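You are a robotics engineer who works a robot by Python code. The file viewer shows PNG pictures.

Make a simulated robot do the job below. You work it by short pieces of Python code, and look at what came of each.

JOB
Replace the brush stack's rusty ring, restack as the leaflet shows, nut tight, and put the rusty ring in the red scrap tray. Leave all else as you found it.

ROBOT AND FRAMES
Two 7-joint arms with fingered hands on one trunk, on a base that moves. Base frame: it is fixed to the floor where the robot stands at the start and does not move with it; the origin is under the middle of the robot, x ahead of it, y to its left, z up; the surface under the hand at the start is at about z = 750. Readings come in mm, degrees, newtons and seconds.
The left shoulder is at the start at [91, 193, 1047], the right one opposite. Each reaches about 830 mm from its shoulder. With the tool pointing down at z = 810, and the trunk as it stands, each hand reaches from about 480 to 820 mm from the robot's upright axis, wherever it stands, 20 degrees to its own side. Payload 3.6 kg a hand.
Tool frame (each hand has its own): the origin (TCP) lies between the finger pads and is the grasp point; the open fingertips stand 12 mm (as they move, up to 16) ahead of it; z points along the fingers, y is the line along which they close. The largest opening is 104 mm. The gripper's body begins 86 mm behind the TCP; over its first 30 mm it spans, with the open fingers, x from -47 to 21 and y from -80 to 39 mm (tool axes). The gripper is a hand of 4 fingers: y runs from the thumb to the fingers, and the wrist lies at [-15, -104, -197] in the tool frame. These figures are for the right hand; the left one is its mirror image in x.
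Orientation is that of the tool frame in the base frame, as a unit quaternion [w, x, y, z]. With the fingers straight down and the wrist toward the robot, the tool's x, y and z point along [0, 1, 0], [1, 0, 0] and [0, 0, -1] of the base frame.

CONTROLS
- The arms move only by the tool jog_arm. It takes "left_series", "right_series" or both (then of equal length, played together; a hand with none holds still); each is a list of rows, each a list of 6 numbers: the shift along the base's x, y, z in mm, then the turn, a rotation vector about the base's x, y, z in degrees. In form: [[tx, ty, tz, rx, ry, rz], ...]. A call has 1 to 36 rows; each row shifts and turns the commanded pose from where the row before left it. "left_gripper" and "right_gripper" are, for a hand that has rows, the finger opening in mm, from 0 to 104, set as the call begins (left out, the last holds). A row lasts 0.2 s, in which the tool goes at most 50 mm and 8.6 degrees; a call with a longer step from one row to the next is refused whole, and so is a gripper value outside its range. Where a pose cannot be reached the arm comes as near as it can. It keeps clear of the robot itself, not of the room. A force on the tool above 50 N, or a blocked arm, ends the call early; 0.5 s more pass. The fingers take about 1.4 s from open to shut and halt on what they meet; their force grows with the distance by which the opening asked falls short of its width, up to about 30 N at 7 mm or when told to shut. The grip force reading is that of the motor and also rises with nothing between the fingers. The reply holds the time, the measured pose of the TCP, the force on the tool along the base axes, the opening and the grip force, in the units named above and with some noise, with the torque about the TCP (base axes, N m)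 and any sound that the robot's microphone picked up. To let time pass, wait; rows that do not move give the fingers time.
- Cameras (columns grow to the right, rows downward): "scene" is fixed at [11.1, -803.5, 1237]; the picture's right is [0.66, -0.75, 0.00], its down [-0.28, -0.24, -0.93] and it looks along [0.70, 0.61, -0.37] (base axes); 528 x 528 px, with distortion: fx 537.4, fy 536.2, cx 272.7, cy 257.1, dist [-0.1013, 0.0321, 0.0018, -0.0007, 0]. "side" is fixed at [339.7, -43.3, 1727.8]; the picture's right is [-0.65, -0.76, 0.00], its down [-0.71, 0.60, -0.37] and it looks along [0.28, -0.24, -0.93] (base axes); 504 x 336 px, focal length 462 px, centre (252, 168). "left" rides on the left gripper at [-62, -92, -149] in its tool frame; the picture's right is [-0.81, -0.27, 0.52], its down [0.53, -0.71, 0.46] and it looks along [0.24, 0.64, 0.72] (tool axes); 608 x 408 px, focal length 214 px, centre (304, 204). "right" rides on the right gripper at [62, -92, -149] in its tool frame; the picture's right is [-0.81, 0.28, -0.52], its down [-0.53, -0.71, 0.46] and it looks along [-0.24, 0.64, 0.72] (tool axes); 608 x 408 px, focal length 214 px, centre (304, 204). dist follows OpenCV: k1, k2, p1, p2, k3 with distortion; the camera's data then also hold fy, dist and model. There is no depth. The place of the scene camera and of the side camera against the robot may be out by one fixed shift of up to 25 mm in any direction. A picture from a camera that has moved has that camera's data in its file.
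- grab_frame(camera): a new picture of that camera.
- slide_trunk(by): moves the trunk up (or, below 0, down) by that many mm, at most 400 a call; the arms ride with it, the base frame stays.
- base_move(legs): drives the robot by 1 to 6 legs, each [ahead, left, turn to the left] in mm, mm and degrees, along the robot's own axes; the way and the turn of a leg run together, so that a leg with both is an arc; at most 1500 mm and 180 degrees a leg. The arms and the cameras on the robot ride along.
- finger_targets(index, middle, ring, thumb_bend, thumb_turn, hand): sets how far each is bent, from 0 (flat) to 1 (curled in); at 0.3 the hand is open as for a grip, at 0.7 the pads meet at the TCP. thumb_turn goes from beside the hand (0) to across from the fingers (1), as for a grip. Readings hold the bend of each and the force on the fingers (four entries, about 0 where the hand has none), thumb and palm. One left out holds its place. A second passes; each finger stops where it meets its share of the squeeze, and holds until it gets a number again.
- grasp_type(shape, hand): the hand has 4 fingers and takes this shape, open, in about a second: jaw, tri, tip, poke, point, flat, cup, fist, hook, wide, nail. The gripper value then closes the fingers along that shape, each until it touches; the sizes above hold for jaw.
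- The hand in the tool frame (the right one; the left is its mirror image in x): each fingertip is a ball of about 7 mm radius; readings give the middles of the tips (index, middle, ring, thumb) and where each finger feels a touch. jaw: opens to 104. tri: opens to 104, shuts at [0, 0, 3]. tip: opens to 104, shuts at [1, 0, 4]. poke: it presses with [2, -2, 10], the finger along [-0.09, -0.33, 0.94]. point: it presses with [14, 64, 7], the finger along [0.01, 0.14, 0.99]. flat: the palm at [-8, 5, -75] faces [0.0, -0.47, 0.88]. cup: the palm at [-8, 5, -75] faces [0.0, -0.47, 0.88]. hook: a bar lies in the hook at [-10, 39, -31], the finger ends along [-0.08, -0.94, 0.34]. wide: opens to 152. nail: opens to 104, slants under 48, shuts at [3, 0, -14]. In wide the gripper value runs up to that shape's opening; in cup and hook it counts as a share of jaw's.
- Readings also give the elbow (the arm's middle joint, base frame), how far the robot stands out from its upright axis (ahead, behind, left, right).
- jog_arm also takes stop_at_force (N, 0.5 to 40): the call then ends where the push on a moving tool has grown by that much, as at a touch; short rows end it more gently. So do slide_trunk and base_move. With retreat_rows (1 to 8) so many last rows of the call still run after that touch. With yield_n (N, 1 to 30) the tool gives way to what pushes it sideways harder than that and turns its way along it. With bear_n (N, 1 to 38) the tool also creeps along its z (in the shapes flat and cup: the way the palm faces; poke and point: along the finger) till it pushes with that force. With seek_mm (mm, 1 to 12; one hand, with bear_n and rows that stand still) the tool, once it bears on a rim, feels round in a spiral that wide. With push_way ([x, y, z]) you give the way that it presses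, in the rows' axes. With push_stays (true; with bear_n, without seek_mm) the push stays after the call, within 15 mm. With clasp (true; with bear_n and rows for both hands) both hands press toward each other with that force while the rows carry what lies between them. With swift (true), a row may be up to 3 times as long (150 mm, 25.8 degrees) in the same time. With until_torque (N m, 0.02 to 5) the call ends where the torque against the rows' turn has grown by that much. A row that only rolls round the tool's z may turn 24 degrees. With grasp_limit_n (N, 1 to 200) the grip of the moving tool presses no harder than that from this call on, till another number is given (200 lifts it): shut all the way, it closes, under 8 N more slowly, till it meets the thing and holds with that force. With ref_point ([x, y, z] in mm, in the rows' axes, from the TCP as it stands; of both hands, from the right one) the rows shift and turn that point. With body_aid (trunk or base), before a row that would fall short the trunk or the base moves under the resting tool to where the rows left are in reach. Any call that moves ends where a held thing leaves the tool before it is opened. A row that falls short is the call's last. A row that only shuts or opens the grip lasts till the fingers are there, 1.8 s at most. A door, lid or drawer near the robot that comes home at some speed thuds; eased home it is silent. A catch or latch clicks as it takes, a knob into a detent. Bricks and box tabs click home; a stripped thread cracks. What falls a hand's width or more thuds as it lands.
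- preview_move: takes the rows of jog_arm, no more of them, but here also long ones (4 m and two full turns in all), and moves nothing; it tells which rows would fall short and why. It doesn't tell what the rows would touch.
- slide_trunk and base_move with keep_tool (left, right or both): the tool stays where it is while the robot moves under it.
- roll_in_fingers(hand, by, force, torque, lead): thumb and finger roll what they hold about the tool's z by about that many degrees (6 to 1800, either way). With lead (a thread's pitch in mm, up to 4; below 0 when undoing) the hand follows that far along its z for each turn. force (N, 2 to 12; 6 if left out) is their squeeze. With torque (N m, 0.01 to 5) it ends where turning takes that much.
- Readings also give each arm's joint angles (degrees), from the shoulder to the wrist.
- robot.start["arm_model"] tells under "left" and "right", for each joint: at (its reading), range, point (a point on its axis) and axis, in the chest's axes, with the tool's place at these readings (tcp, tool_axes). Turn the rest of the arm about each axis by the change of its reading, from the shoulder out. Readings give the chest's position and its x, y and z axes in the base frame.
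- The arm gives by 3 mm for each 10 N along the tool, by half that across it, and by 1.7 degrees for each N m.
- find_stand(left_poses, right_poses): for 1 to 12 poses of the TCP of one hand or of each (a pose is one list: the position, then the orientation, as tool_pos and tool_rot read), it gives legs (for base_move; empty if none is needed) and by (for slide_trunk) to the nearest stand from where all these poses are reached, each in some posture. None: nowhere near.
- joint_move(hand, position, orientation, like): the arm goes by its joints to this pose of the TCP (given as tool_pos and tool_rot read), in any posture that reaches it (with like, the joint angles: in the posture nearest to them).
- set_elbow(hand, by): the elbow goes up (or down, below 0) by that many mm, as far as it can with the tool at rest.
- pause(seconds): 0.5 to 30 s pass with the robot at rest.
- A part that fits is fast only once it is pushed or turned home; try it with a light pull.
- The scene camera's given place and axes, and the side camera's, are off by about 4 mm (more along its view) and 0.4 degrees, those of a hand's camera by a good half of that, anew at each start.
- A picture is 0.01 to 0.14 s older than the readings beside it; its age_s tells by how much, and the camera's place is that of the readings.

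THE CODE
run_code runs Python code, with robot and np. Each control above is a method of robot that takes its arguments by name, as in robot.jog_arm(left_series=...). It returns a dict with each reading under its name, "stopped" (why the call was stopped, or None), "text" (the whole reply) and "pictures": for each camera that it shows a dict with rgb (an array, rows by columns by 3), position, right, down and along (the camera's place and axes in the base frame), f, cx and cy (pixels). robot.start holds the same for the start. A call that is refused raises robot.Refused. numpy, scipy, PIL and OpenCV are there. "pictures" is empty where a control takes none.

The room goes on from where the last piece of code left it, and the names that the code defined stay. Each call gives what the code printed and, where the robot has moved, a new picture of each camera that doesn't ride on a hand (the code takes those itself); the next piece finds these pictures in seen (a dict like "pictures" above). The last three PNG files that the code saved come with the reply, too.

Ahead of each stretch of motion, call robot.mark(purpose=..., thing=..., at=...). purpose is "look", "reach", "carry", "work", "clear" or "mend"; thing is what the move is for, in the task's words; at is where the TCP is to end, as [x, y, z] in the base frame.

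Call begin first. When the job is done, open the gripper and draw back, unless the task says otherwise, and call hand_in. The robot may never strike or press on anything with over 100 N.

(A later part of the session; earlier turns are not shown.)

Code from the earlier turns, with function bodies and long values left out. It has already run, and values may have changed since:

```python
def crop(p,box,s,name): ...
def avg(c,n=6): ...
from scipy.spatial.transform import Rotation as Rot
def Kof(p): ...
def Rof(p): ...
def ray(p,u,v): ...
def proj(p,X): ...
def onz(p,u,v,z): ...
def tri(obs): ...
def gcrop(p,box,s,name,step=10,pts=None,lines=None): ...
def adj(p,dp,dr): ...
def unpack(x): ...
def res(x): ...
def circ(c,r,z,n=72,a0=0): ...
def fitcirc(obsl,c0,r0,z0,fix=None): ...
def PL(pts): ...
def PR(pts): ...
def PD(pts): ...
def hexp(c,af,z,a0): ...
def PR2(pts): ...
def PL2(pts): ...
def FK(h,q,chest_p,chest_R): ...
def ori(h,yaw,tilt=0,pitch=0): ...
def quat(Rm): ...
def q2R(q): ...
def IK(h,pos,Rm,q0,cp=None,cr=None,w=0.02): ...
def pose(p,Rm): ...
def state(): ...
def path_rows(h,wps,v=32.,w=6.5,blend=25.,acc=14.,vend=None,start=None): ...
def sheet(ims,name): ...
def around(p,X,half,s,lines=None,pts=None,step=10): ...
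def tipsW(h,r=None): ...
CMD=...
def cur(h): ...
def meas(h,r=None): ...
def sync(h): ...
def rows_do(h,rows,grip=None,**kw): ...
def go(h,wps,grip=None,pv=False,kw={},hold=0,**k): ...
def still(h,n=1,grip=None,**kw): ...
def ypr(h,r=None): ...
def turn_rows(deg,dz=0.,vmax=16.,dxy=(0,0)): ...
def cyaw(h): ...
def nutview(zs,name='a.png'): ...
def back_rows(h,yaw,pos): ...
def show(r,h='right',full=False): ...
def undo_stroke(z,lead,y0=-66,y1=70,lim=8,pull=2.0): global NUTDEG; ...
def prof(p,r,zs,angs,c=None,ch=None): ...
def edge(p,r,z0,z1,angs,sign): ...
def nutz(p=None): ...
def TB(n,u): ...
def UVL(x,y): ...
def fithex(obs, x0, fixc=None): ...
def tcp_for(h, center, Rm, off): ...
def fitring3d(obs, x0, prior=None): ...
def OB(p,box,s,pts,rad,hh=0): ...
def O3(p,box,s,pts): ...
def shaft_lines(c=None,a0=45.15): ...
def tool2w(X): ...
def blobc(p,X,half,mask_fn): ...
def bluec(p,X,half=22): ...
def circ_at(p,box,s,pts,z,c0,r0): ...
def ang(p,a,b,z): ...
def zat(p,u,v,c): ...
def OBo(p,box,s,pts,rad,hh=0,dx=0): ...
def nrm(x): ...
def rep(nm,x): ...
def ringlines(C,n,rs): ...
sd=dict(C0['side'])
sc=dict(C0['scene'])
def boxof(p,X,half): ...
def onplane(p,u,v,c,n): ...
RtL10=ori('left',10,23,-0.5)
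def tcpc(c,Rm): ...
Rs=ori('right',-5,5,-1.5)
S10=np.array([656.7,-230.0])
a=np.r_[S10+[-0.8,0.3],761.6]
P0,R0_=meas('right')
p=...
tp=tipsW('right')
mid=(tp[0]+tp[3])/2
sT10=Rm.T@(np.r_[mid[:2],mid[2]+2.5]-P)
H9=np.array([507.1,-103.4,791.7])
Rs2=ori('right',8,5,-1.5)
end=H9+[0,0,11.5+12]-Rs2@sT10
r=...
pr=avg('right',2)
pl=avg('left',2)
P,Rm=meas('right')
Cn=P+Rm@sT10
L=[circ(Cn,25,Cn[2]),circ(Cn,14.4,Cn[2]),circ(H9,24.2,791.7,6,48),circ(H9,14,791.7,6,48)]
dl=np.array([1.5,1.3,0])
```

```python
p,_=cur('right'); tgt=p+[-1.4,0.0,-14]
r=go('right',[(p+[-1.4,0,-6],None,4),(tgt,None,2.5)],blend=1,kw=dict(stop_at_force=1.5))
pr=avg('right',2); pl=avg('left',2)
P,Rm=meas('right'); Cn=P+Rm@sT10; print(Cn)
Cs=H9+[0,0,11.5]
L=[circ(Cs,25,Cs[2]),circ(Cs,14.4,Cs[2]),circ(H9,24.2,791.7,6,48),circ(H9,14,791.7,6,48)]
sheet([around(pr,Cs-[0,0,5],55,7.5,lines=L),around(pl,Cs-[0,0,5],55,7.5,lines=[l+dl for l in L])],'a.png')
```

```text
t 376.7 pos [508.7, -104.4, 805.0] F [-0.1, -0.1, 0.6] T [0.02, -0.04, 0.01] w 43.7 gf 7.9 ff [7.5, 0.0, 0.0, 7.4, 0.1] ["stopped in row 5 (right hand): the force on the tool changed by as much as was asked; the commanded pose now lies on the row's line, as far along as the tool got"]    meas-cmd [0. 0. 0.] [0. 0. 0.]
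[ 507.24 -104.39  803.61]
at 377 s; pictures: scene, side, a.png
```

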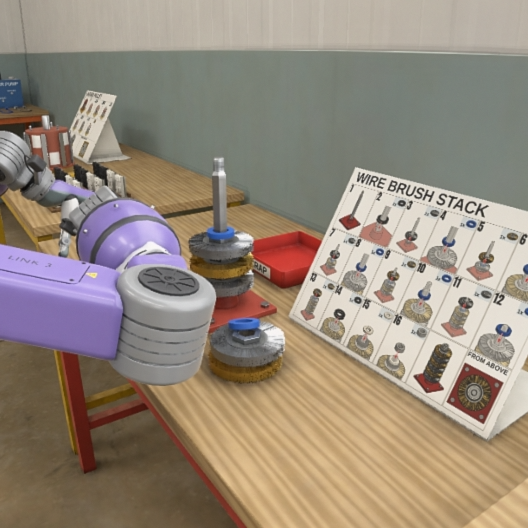

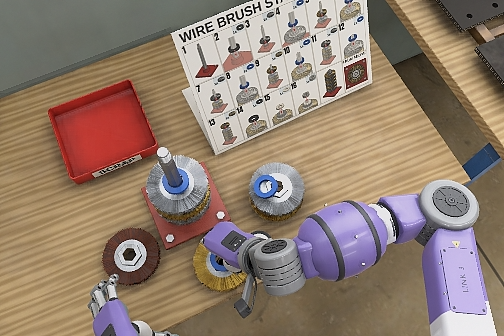

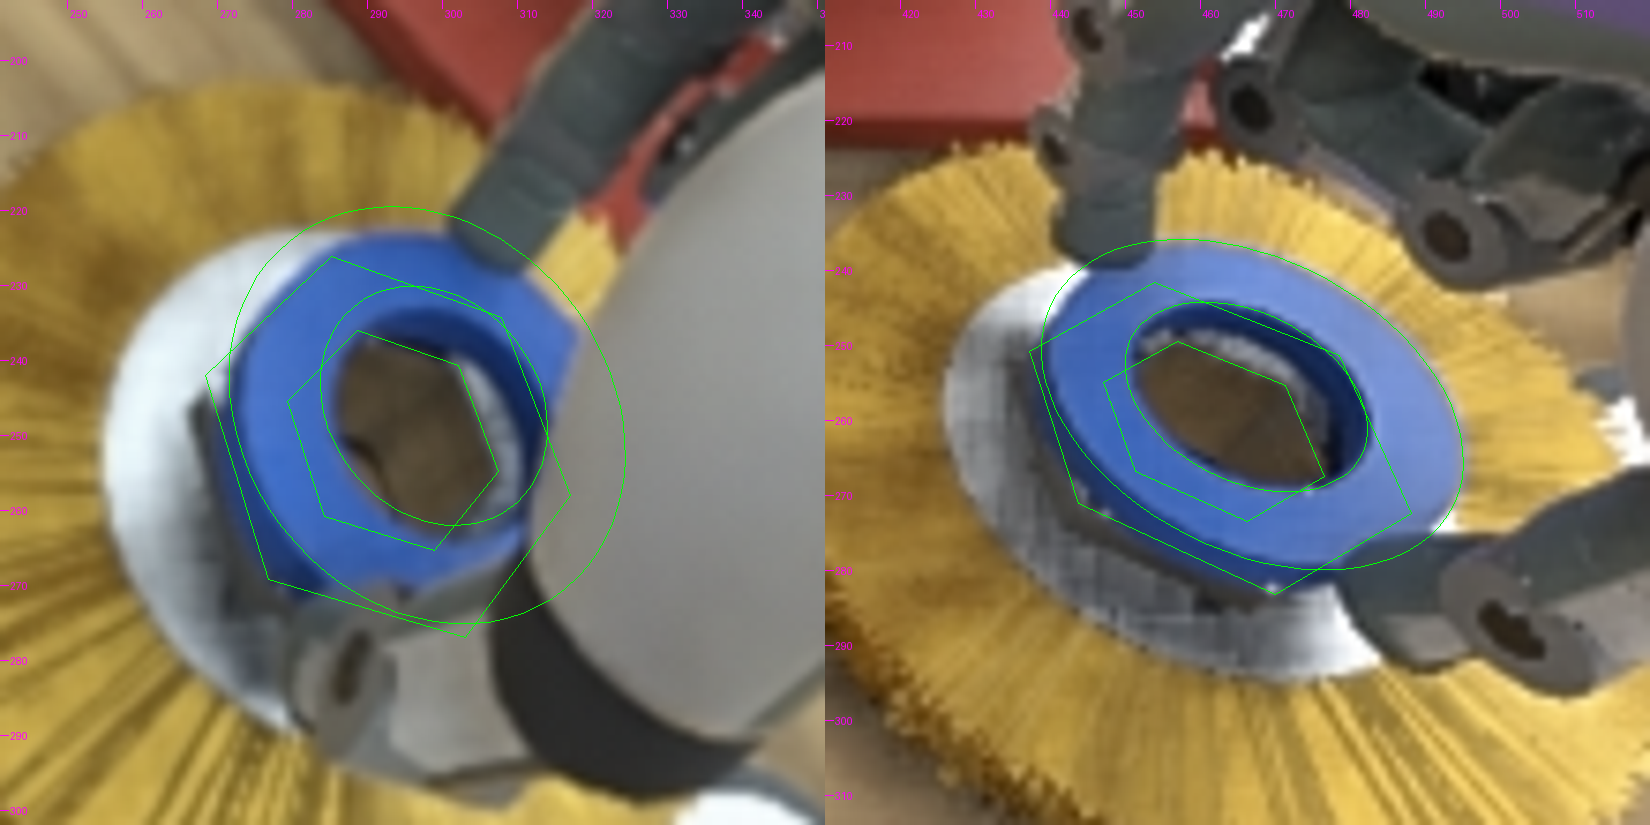

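```python
robot.mark(purpose='clear',thing='spacer',at=[509,-104,805])
r=still('right',2,grip=64)
sd['rgb']=avg('side',6)['rgb']; sc['rgb']=avg('scene',6)['rgb']; pr=avg('right',3); pl=avg('left',3)
XP=[555,-282,803]
sheet([around(sd,XP,34,12),around(sc,XP,42,10)],'a.png')
sheet([gcrop(pr,(0,0,608,408),1.4,None,step=50),gcrop(pl,(0,0,608,408),1.4,None,step=50)],'b.png')
print(boxof(sd,XP,34),boxof(sc,XP,42))
```

```text
t 378.3 pos [508.7, -104.3, 804.8] F [0.3, 0.2, -0.1] T [-0.01, 0.0, 0.03] w 63.8 gf 0.1 ff [0.0, 0.0, 0.1, 0.0, 0.1]     meas-cmd [ 0.   0.1 -0.2] [-0.    0.01 -0.25]
(240, 153) (203, 288)
at 378 s; pictures: scene, side, a.png, b.png
```

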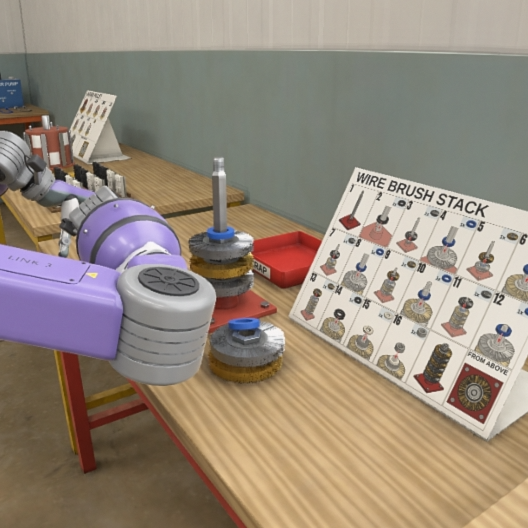

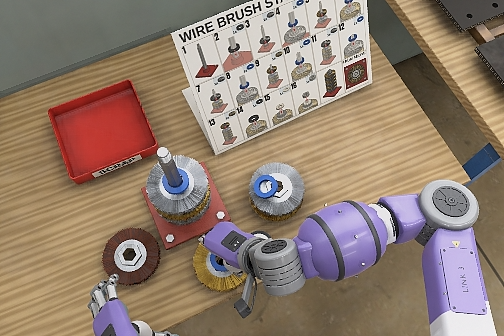

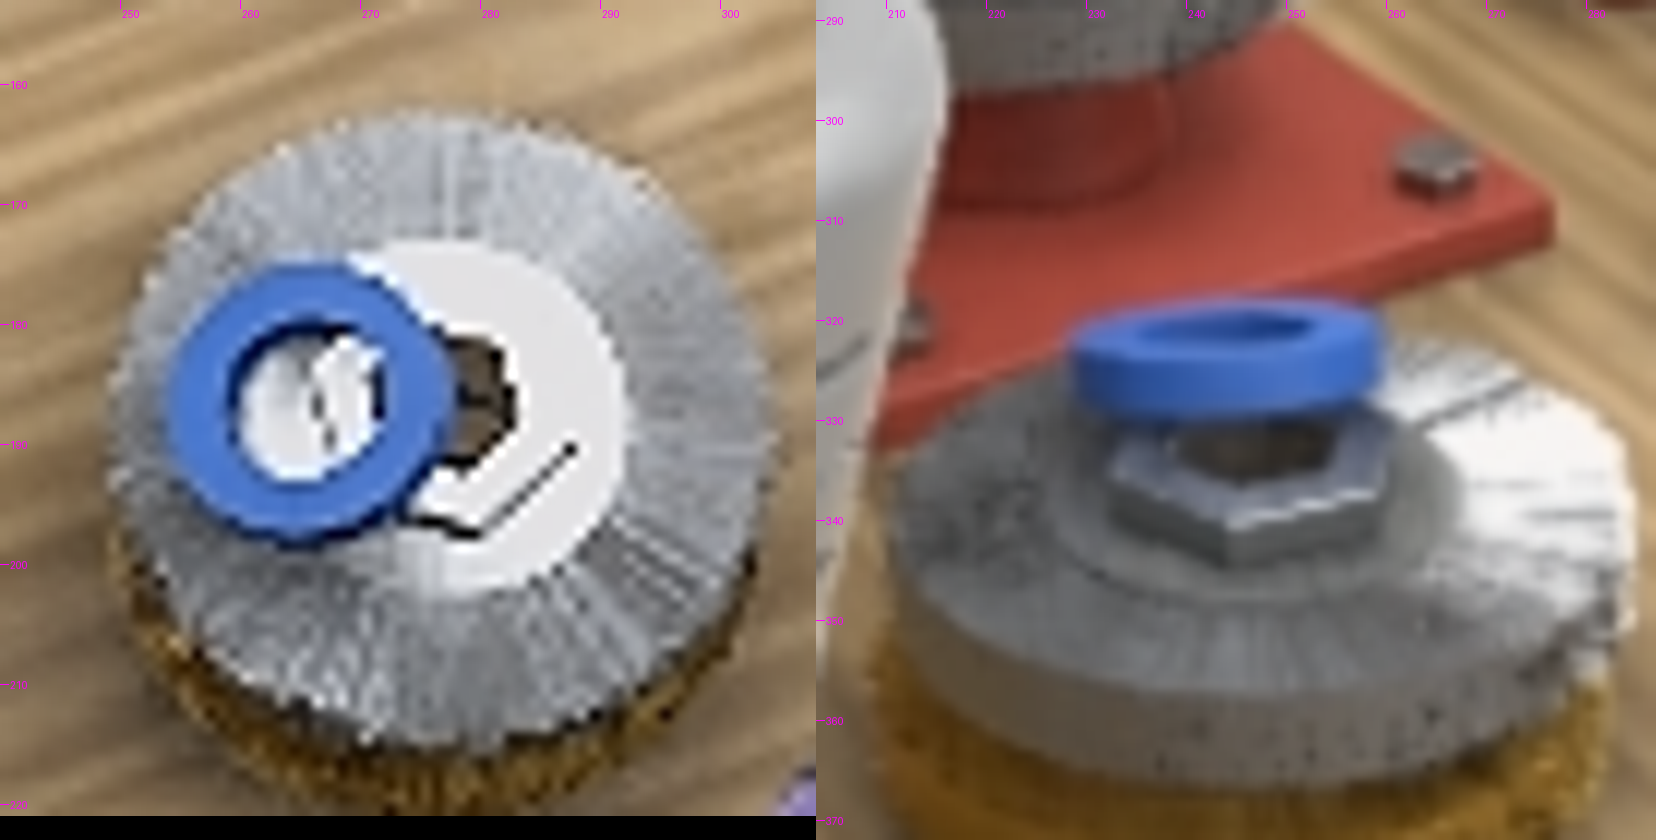

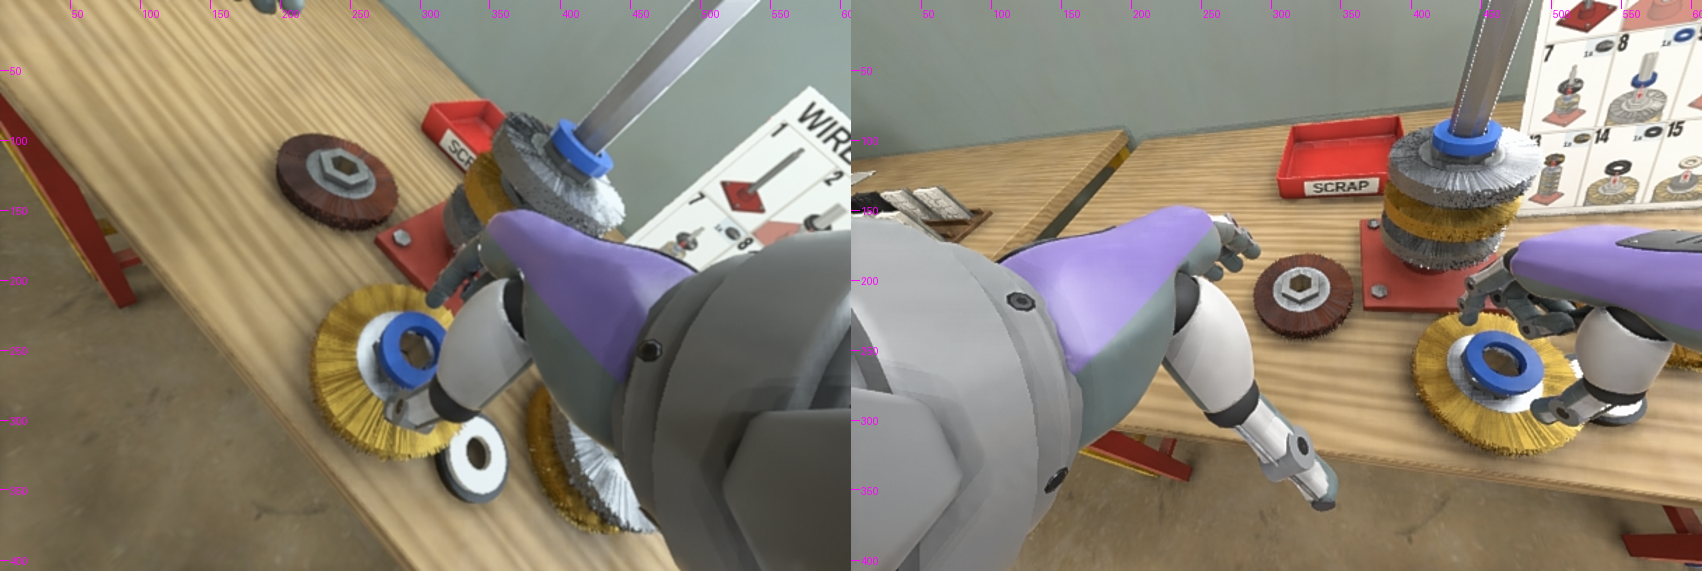

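```python
S=lambda x,y:(sd,240+x/12,153+y/12); Cc=lambda x,y:(sc,203+(x-816)/10,288+y/10)
obs=[(*S(x,y),25,0) for x,y in [(166,400),(456,395),(312,260),(298,535),(205,298),(415,300),(200,495),(405,497)]]+[(*S(x,y),14.4,0) for x,y in [(228,400),(388,392),(312,316),(300,482)]]
obs+=[(*Cc(x,y),25,0) for x,y in [(1069,340),(1384,318),(1250,297),(1200,362),(1120,310),(1330,346)]]+[(*Cc(x,y),14.4,0) for x,y in [(1135,335),(1312,324),(1230,312),(1220,343)]]
x,res=fitring3d(obs,[566,-267,812,-10,5]); print(x,res)
n12=Rot.from_rotvec(np.radians([x[3],x[4],0])).as_matrix()[:,2]; C12=x[:3]; print(n12,np.degrees(np.arccos(n12[2])),np.degrees(np.arctan2(n12[1],n12[0])))
for z in (801,804):
    Q=np.array([onz(*Cc(x_,y_),z)[:2] for x_,y_ in [(1112,476),(1227,525),(1378,492),(1392,428)]]); print('scene',z,Q.round(1).tolist())
    Q=np.array([onz(*S(x_,y_),z)[:2] for x_,y_ in [(577,442),(483,528),(385,497)]]); print('side',z,Q.round(1).tolist())
print('disc',circ_at(sd,(240,153),12,[(440,238),(560,280),(628,410),(590,530),(470,598),(370,255)],793,(551,-287),31))
print('rim',circ_at(sd,(240,153),12,[(440,112),(775,430),(106,430),(440,750),(680,205),(200,205),(680,660),(205,660)],793,(551,-287),57))
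H11s=np.array([552,-287,801.])
Lr=ringlines(C12,n12,[(25,0),(14.4,0),(25,-11.5)])
sheet([around(sd,XP,34,12,lines=Lr),around(sc,XP,42,10,lines=Lr)],'a.png')
```

```text
[ 567.2 -267.9  811.1  -12.9   11.1] [ 0.8  1.4  0.6 -0.3  2.7  0.2  0.1  0.9  0.1 -0.1  0.8  0.8  0.1  0.5 -0.2  0.8  0.9 -0.2  0.2 -0.5 -1.6 -2.6]
[0.19 0.22 0.96] 17.01822552441938 49.28915332881902
scene 801 [[534.0, -274.8], [534.9, -298.6], [557.4, -309.5], [573.7, -297.7]]
side 801 [[533.4, -301.2], [532.1, -278.2], [547.3, -268.9]]
scene 804 [[530.4, -278.5], [531.3, -302.2], [553.6, -312.9], [569.8, -301.3]]
side 804 [[532.7, -300.4], [531.5, -277.4], [546.6, -268.1]]
disc [ 553.9 -288.2   33.4]
rim [ 552.9 -287.3   59.5]
at 378 s; pictures: a.png
```

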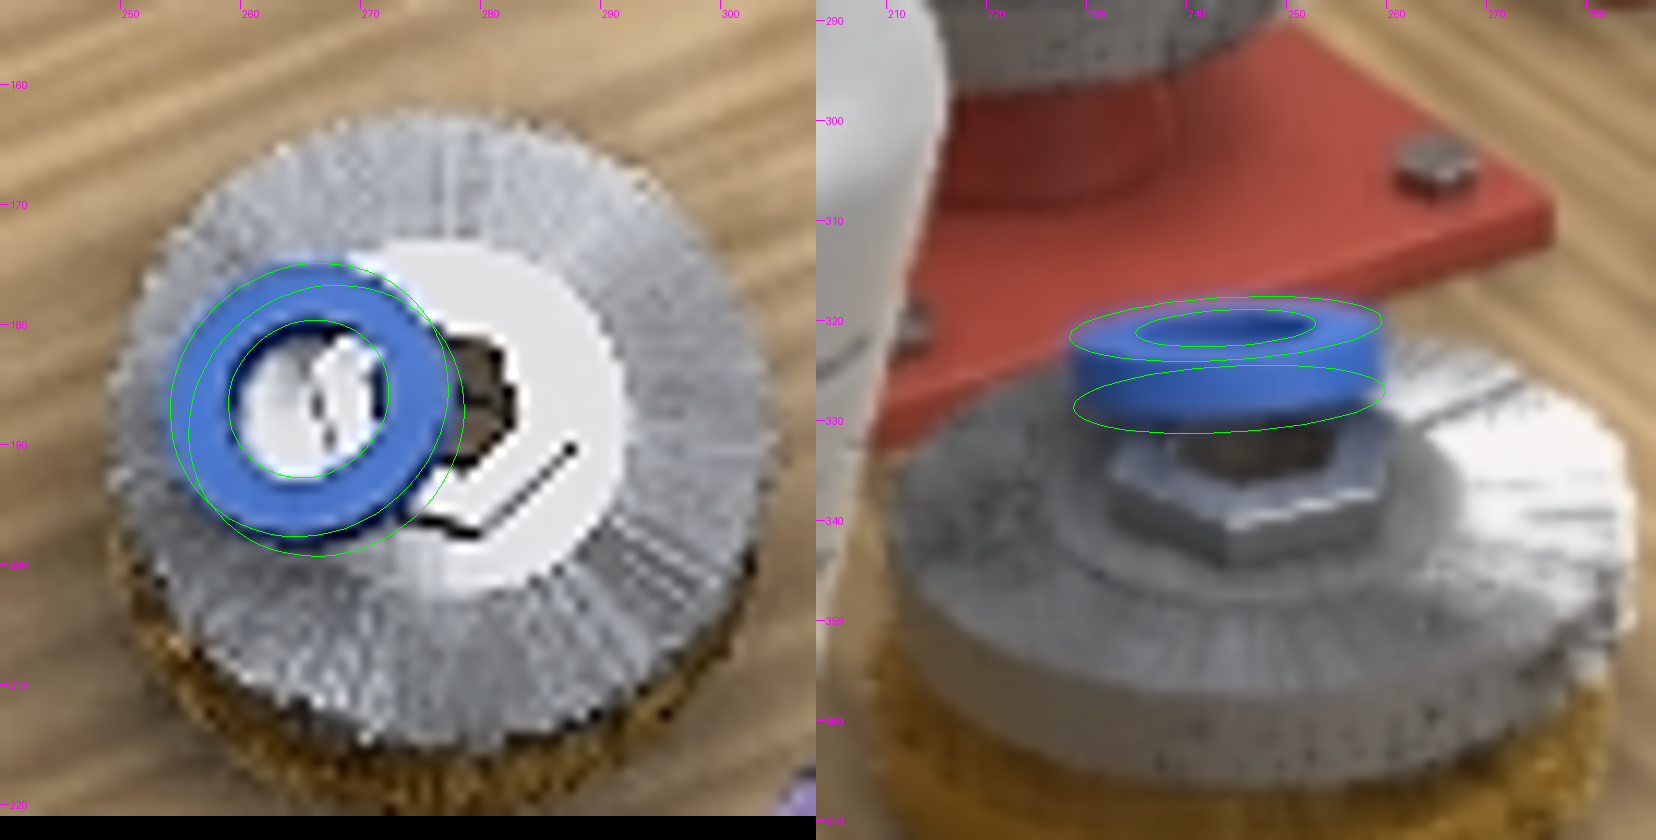

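```python
def tiltto(n):
    ax=np.cross([0,0,1.],n); s=np.linalg.norm(ax); return Rot.from_rotvec(ax/s*np.arcsin(s)).as_matrix()
R12f=ori('right',-20,0,-1.5); R12=tiltto(n12)@R12f
C12r=C12+[-2.2,0.6,-0.5]
g12=C12r-1.5*n12-R12@np.array([-0.5,-1.0,0])
p,_=cur('right')
robot.mark(purpose='mend',thing='askew spacer on the steel ring',at=[float(x) for x in g12])
r=go('right',[(p+[0,0,30],None,14),((535,-200,856),None),(g12+40*n12,R12),(g12+22*n12,None,10)],pv=True,v=34,blend=18)
pr=avg('right',3); pl=avg('left',3); sd['rgb']=avg('side',3)['rgb']; sc['rgb']=avg('scene',3)['rgb']
tp=tipsW('right')
L=ringlines(C12r,n12,[(25,0),(14.4,0),(25,-10)])+[np.array([tp[0],tp[0]-22*n12]),np.array([tp[3],tp[3]-22*n12]),circ((551.2,-287.7),24.2,802,6,33)]
sheet([around(pr,C12r,60,6.7,lines=L),around(sc,C12r,45,9,lines=L)],'a.png')
sheet([around(pl,[508,-104,785],80,5),around(sd,[508,-104,785],36,11)],'b.png')
```

```text
13 rows; every row is in reach
t 381.3 pos [571.0, -262.3, 828.4] F [0.2, -0.3, 0.2] T [-0.01, -0.04, 0.0] w 63.8 gf 0.1 ff [0.1, 0.0, 0.0, 0.1, 0.0]     meas-cmd [ 0.99  0.35 -1.59] [ 0.09 -0.05  0.28]
at 381 s; pictures: scene, side, a.png, b.png
```

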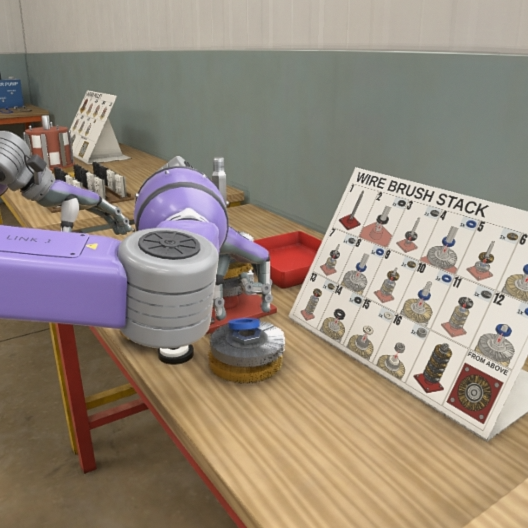

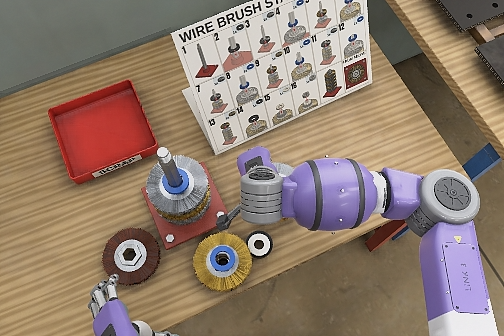

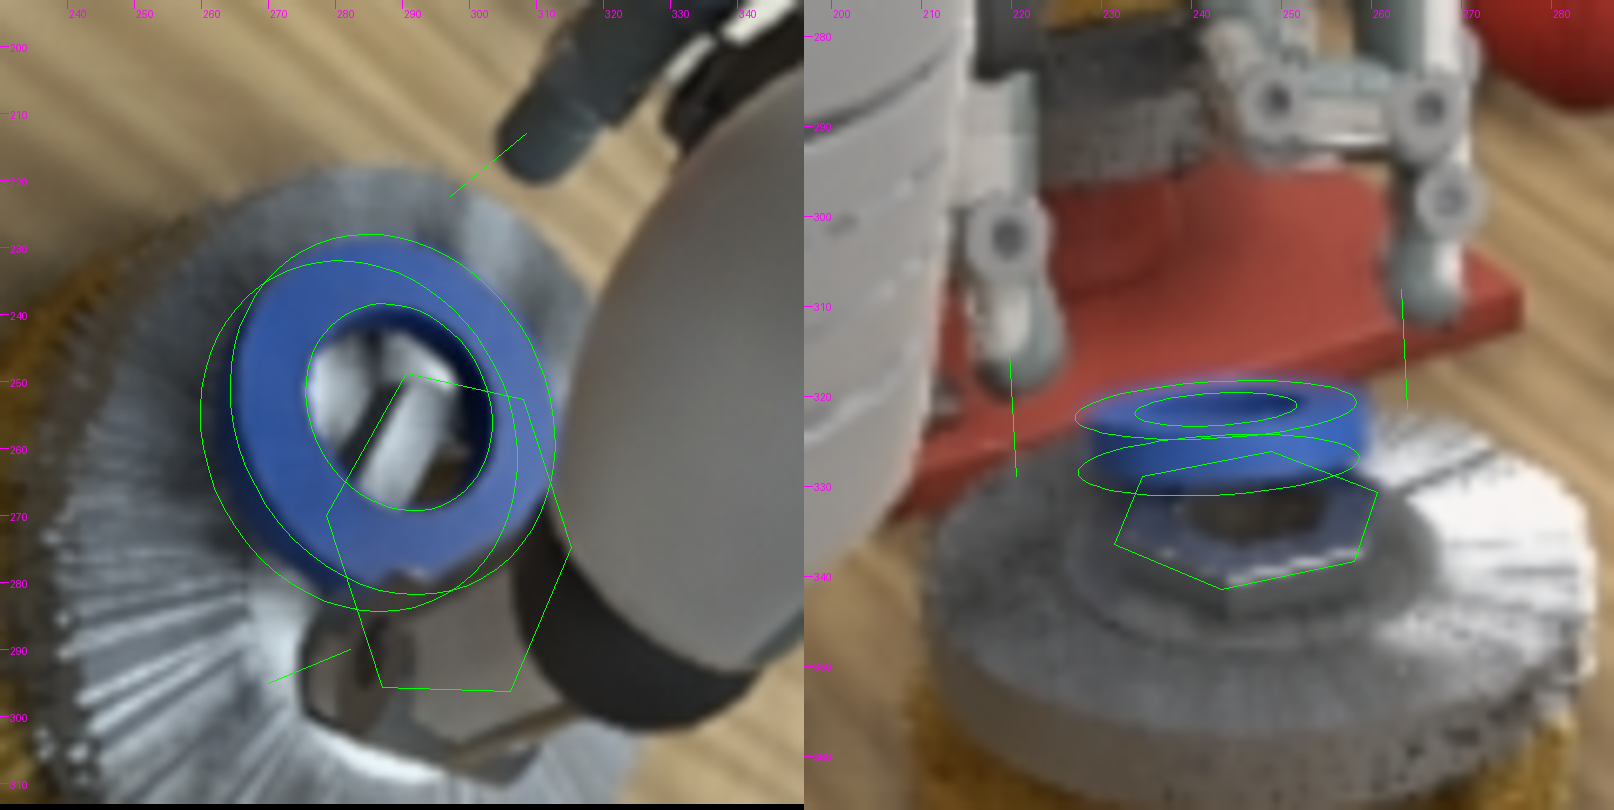

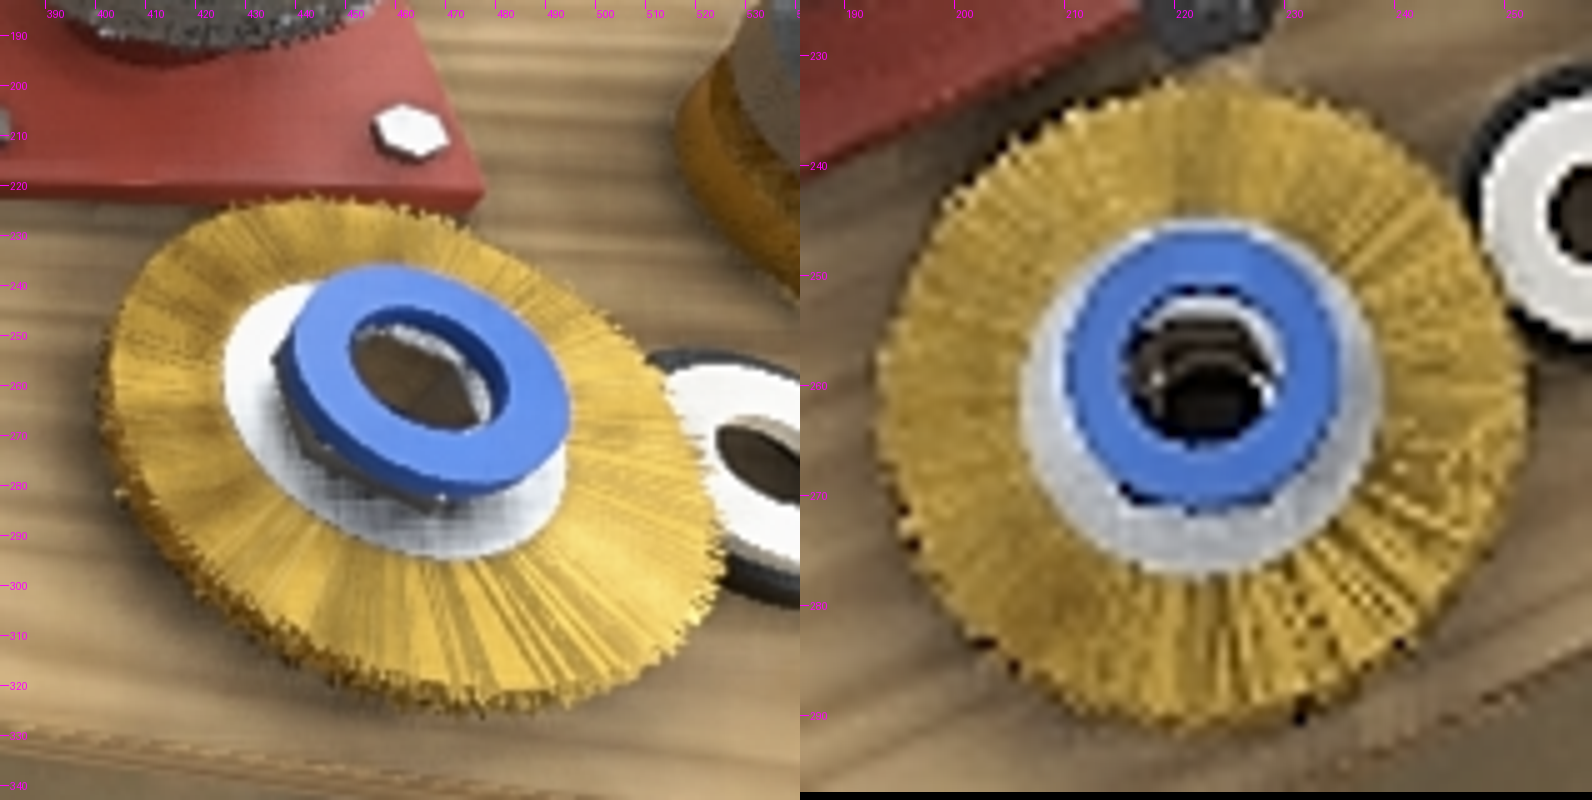

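```python
r=go('right',[(g12+[-0.6,0,0.8],None,6)],kw=dict(stop_at_force=3))
r=still('right',2,grip=0,grasp_limit_n=8)
P,Rm=meas('right'); tp=tipsW('right'); mid=(tp[0]+tp[3])/2
c=C12r+(Rm[:,1]@(mid-C12r))*Rm[:,1]; sT12=Rm.T@(c-P); print(sT12,'ball depth',(C12r-mid)@n12)
H11=np.array([551.6,-287.7,802.])
if 42<r['right_grip_width']<52:
    end=H11+[0,0,10+6]-R12f@sT12
    p,_=cur('right')
    robot.mark(purpose='carry',thing='spacer onto the steel ring',at=[float(x) for x in end-[0,0,6]])
    r=go('right',[(p+[0,0,9],None,6),(end,R12f,14)],blend=4)
pr=avg('right',2); sc['rgb']=avg('scene',2)['rgb']
P,Rm=meas('right'); Cn=P+Rm@sT12; print(Cn)
L=[circ(Cn,25,Cn[2]),circ(Cn,14.4,Cn[2]),circ(H11,24.2,802,6,33),circ(H11,14,802,6,33)]
sheet([around(pr,Cn-[0,0,8],55,7.5,lines=L),around(sc,Cn-[0,0,8],30,13.5,lines=L)],'a.png')
```

```text
t 382.5 pos [566.0, -267.5, 809.5] F [0.0, 0.2, 3.2] T [-0.04, -0.13, 0.0] w 64.0 gf 0.0 ff [2.3, 0.0, 0.0, 0.0, 0.0]     meas-cmd [ 0.79  0.03 -0.25] [-0.03 -0.27  0.32]
t 384.6 pos [565.0, -266.3, 808.4] F [0.6, 0.1, 2.4] T [-0.06, -0.08, 0.04] w 44.1 gf 7.7 ff [9.3, 0.0, 0.0, 7.2, 0.0]     meas-cmd [-0.21  1.23 -1.35] [-0.1  -0.2   0.16]
[-1.51 -0.5  -1.88] ball depth 5.2453307164073175
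t 386.7 pos [552.5, -284.7, 815.2] F [0.6, 0.5, -1.1] T [-0.02, -0.02, -0.01] w 43.9 gf 8.2 ff [7.6, 0.0, 0.0, 7.7, 0.0]     meas-cmd [-0.13  1.77 -0.94] [0.06 0.26 0.05]
[ 551.48 -285.94  817.07]
at 387 s; pictures: scene, side, a.png
```

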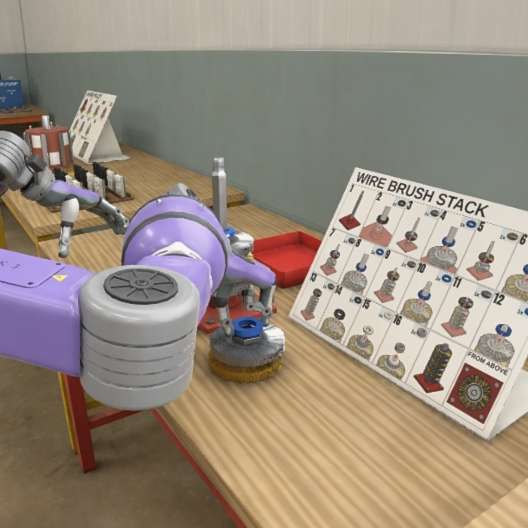

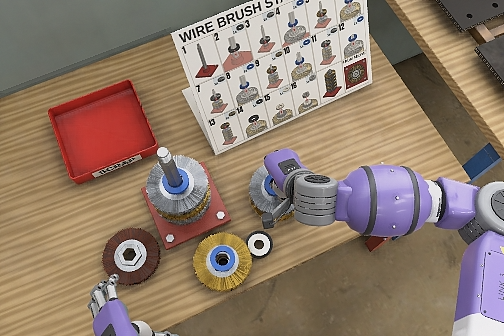

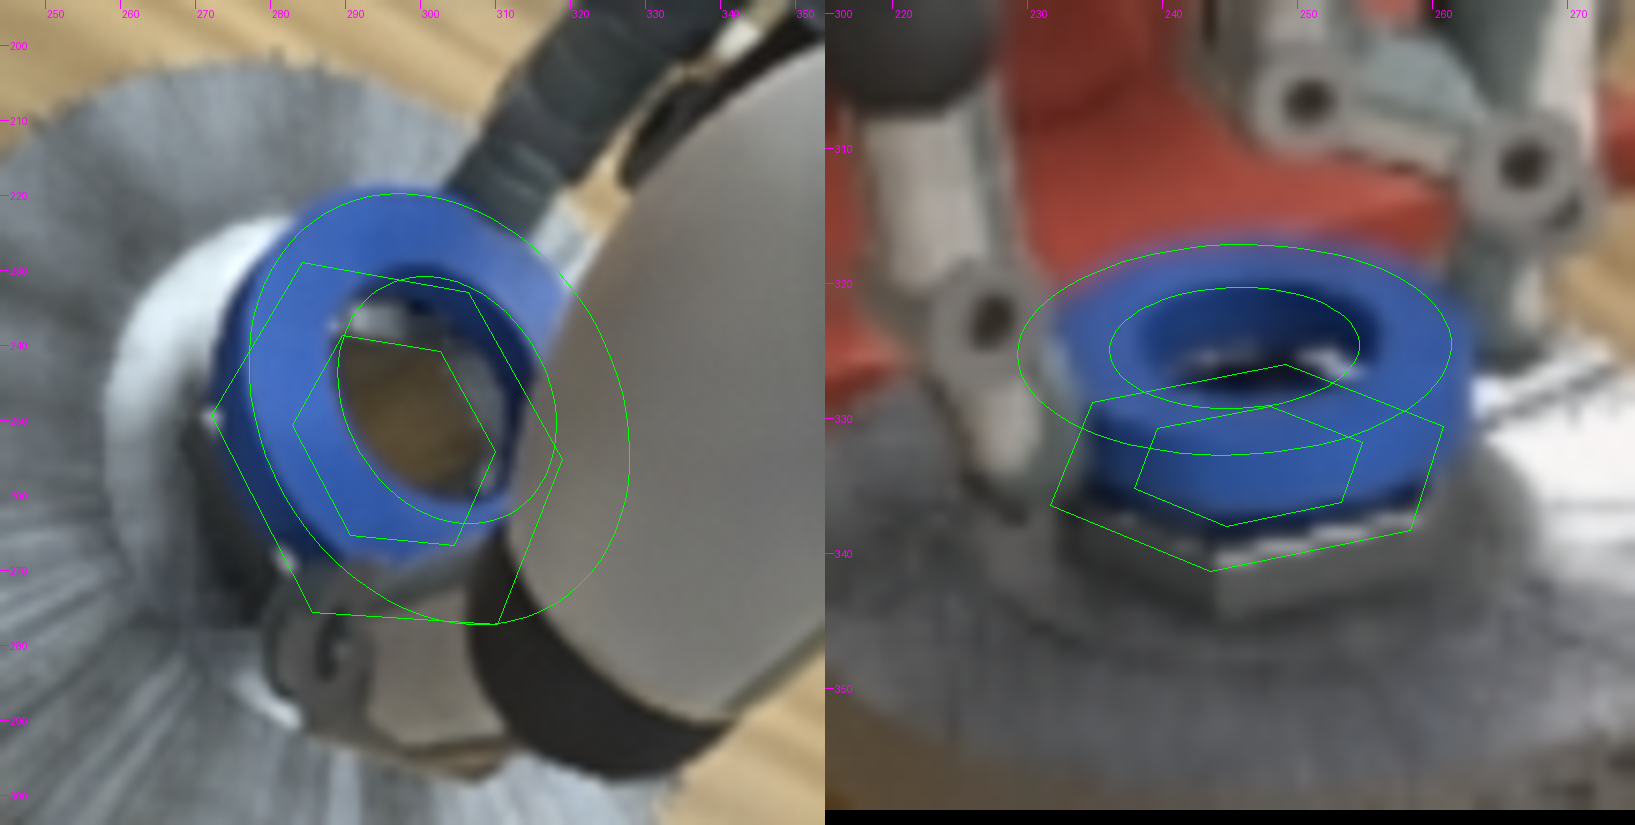

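```python
p,_=cur('right'); tgt=p+[-0.8,-0.6,-6.5]
r=go('right',[(tgt,None,2.5)],kw=dict(stop_at_force=1.5))
pr=avg('right',3); sc['rgb']=avg('scene',3)['rgb']
P,Rm=meas('right'); Cn=P+Rm@sT12; print(Cn)
Cs=H11+[0,0,10.5]
L=[circ(Cs,25,Cs[2]),circ(Cs,14.4,Cs[2]),circ(H11,24.2,802,6,33),circ(H11,14,802,6,33)]
sheet([around(pr,Cs-[0,0,5],45,9,lines=L),around(sc,Cs-[0,0,5],30,13.5,lines=L)],'a.png')
sheet([around(pr,Cs-[0,0,5],45,9),around(sc,Cs-[0,0,5],30,13.5)],'b.png')
```

```text
t 388.0 pos [552.4, -286.4, 811.0] F [-0.4, -0.7, -0.2] T [-0.01, 0.01, -0.03] w 43.9 gf 7.9 ff [7.6, 0.0, 0.0, 7.8, 0.0] ["stopped in row 3 (right hand): the force on the tool changed by as much as was asked; the commanded pose now lies on the row's line, as far along as the tool got"]    meas-cmd [0. 0. 0.] [0. 0. 0.]
[ 551.38 -287.64  812.87]
at 388 s; pictures: scene, side, a.png, b.png
```

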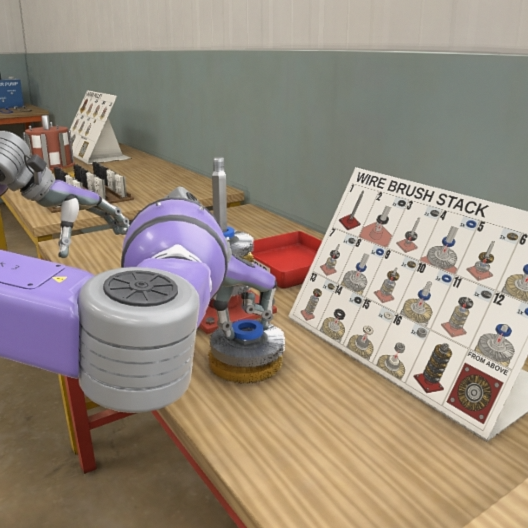

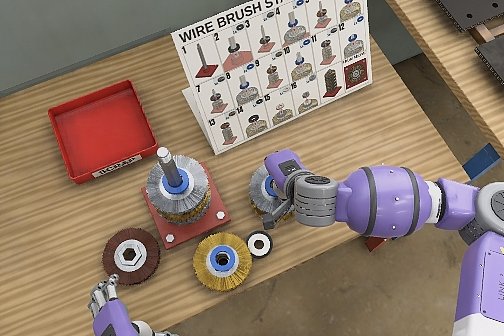

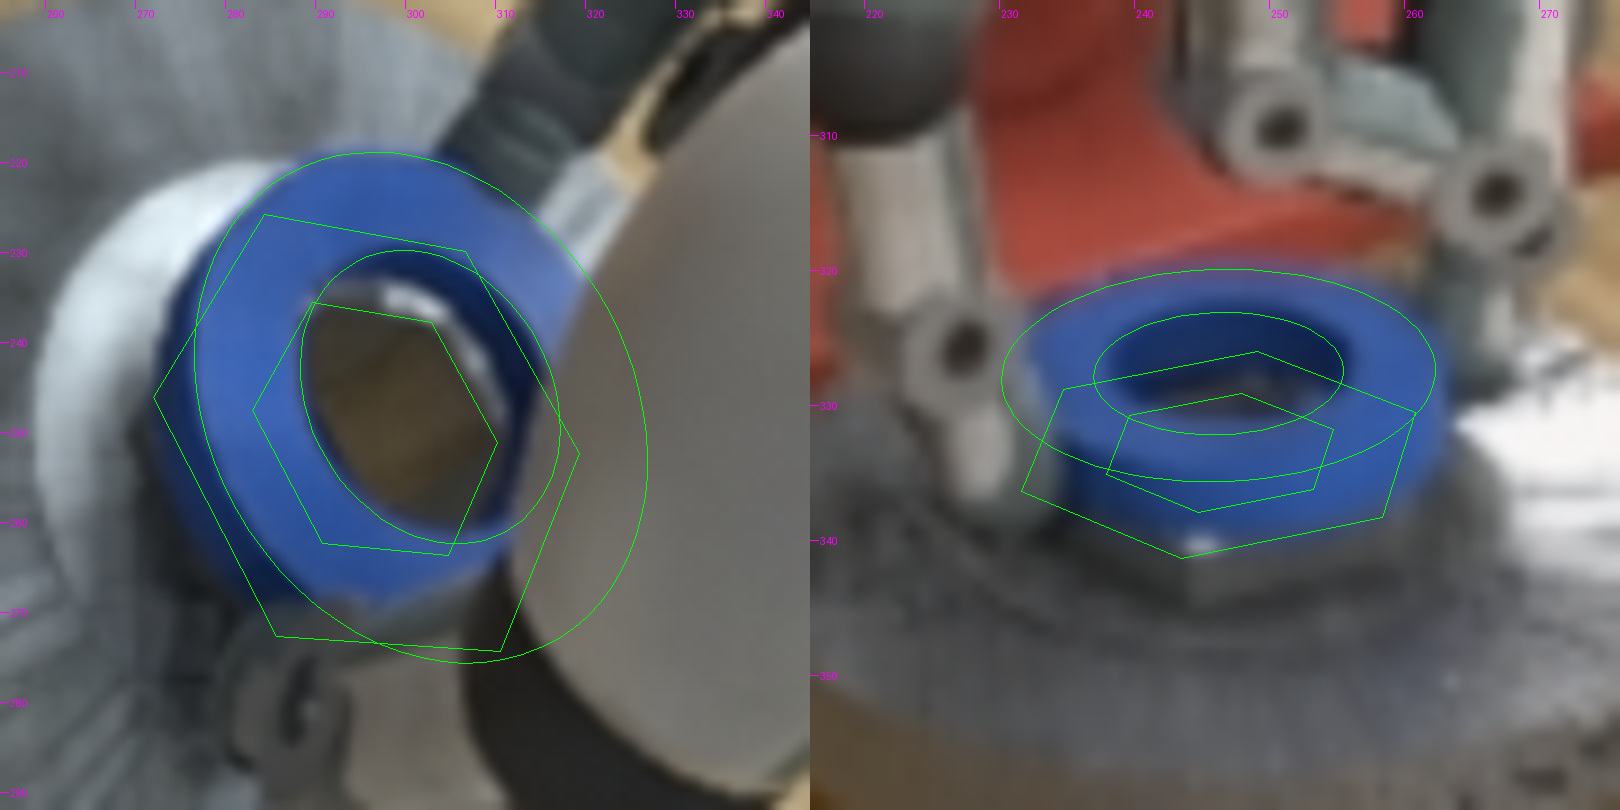

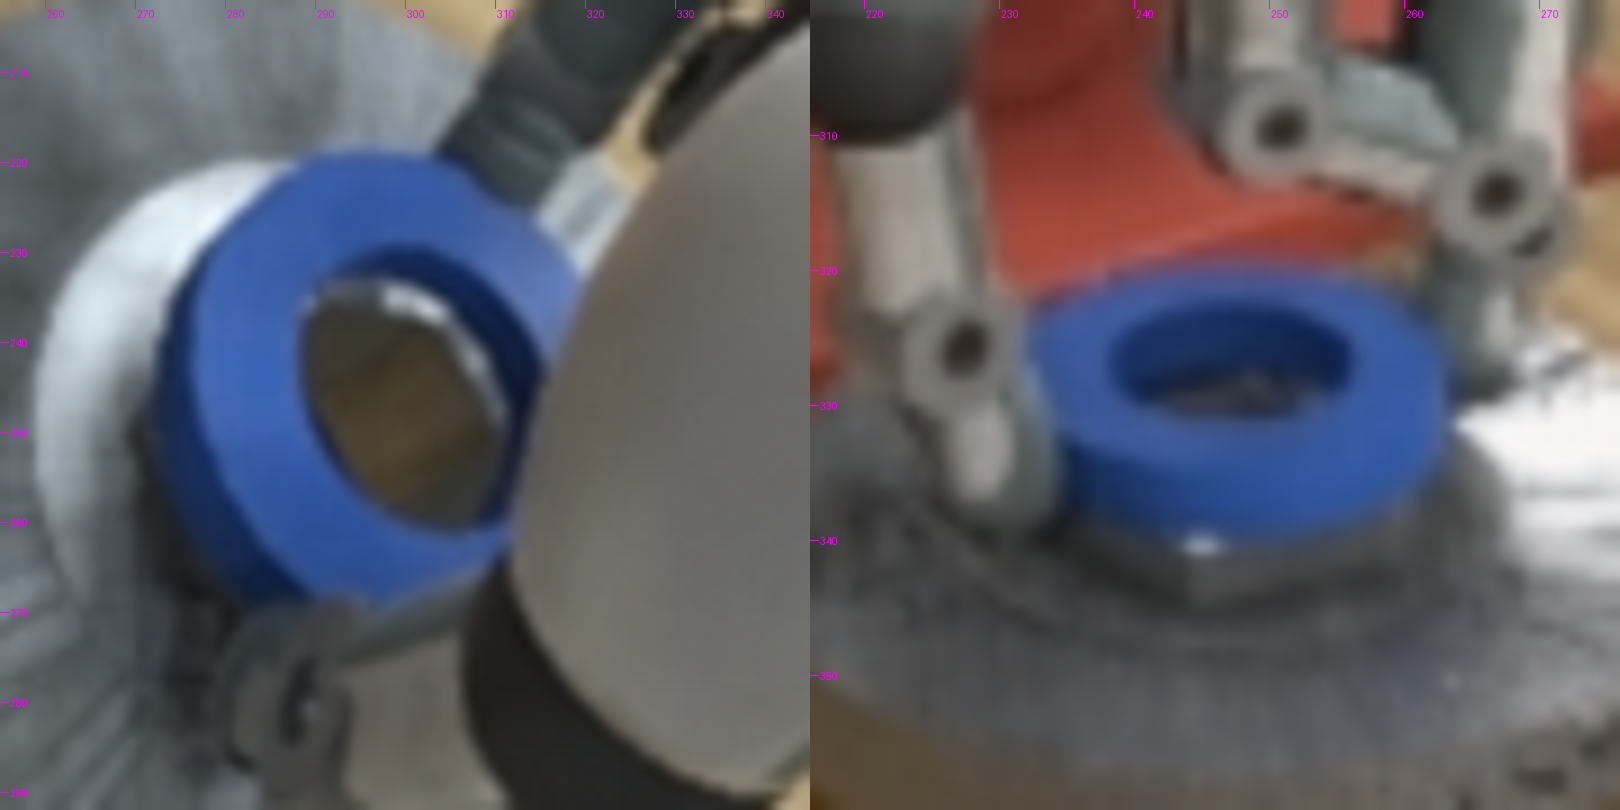

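```python
def go2(wl,wr,gl=None,gr=None,kl={},kr={},dl=0,dr=0,kw={},pv=True):
    A=[[0.]*6]*dl+path_rows('left',wl,**kl); B=[[0.]*6]*dr+path_rows('right',wr,**kr); n=max(len(A),len(B))
    A+=[[0.]*6]*(n-len(A)); B+=[[0.]*6]*(n-len(B))
    if pv:
        t=robot.preview_move(left_series=A,right_series=B)['text']; print(n,'rows',t.split('\n')[0])
        if 'every row is in reach' not in t: raise RuntimeError(t)
    a=dict(left_series=A,right_series=B)
    if gl is not None: a['left_gripper']=gl
    if gr is not None: a['right_gripper']=gr
    r=robot.jog_arm(**a,**kw)
    for h,rows in (('left',A),('right',B)):
        show(r,h); p,Rm=cur(h)
        for rw in rows: p=p+np.array(rw[:3]); Rm=Rot.from_rotvec(np.radians(rw[3:])).as_matrix()@Rm
        CMD[h]=[p,Rm]
        if r['stopped']: sync(h)
        pm,Rmm=meas(h); print('   meas-cmd',pm-CMD[h][0],np.degrees(Rot.from_matrix(Rmm@CMD[h][1].T).as_rotvec()))
    return r
robot.mark(purpose='clear',thing='spacer',at=[548,-300,875])
r=still('right',1,grip=66)
pl0=avg('left',3)
B9=np.array([508.66,-102.06,766.7])
gL=tcp_for('left',B9+[0,0,4.5],RtL10,[-3.5,3.5,2]); print(gL)
RtR=ori('right',-9,23,-0.5)
p,_=cur('right')
robot.mark(purpose='reach',thing='brass ring with its spacer',at=[float(x) for x in gL])
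r=go2([((505,-60,860),None),(gL+[0,0,65],None),(gL+[0,0,42],None,12)],[(p+[0,0,25],None,12),((548,-300,875),RtR)],kl=dict(blend=20),kr=dict(blend=10),dl=1)
pl=avg('left',3); sd['rgb']=avg('side',3)['rgb']
tp=tipsW('left'); print(tp)
L=[circ(B9,57.3,783.4),circ(B9,57.3,766.7),circ(B9,24.2,791.7,6,48),circ(B9,25,802)]+[np.array([t,t-[0,0,42]]) for t in tp]
sheet([around(pl,B9+[0,0,20],110,4,lines=L),around(sd,B9,55,8,lines=L)],'a.png')
```

```text
t 389.5 pos [552.5, -286.5, 810.7] F [-0.2, 0.4, 0.5] T [0.02, 0.01, 0.0] w 66.2 gf 0.0 ff [0.1, 0.0, 0.0, 0.0, 0.1]     meas-cmd [ 0.1 -0.1 -0.3] [0. 0. 0.]
[504.51 -98.73 771.64]
10 rows every row is in reach
t 391.9 pos [502.7, -101.3, 810.3] F [0.5, 0.6, 0.3] T [-0.01, 0.0, 0.0] w 137.6 gf 0.1 ff [0.0, 0.0, 0.1, 0.1, 0.1]     meas-cmd [-1.81 -2.57 -3.34] [-0.29 -0.16 -0.1 ]
t 391.9 pos [547.9, -300.7, 876.1] F [0.0, 0.3, -0.3] T [-0.01, -0.01, 0.02] w 66.3 gf 0.0 ff [0.0, 0.0, 0.1, 0.1, 0.1]     meas-cmd [-0.1 -0.7  1.1] [ 0.1  -0.26 -0.34]
[[ 577.03  -90.95  820.27]
 [ 575.33  -75.02  813.39]
 [ 572.54  -59.34  808.92]
 [ 426.21 -111.3   816.88]]
at 392 s; pictures: scene, side, a.png
```

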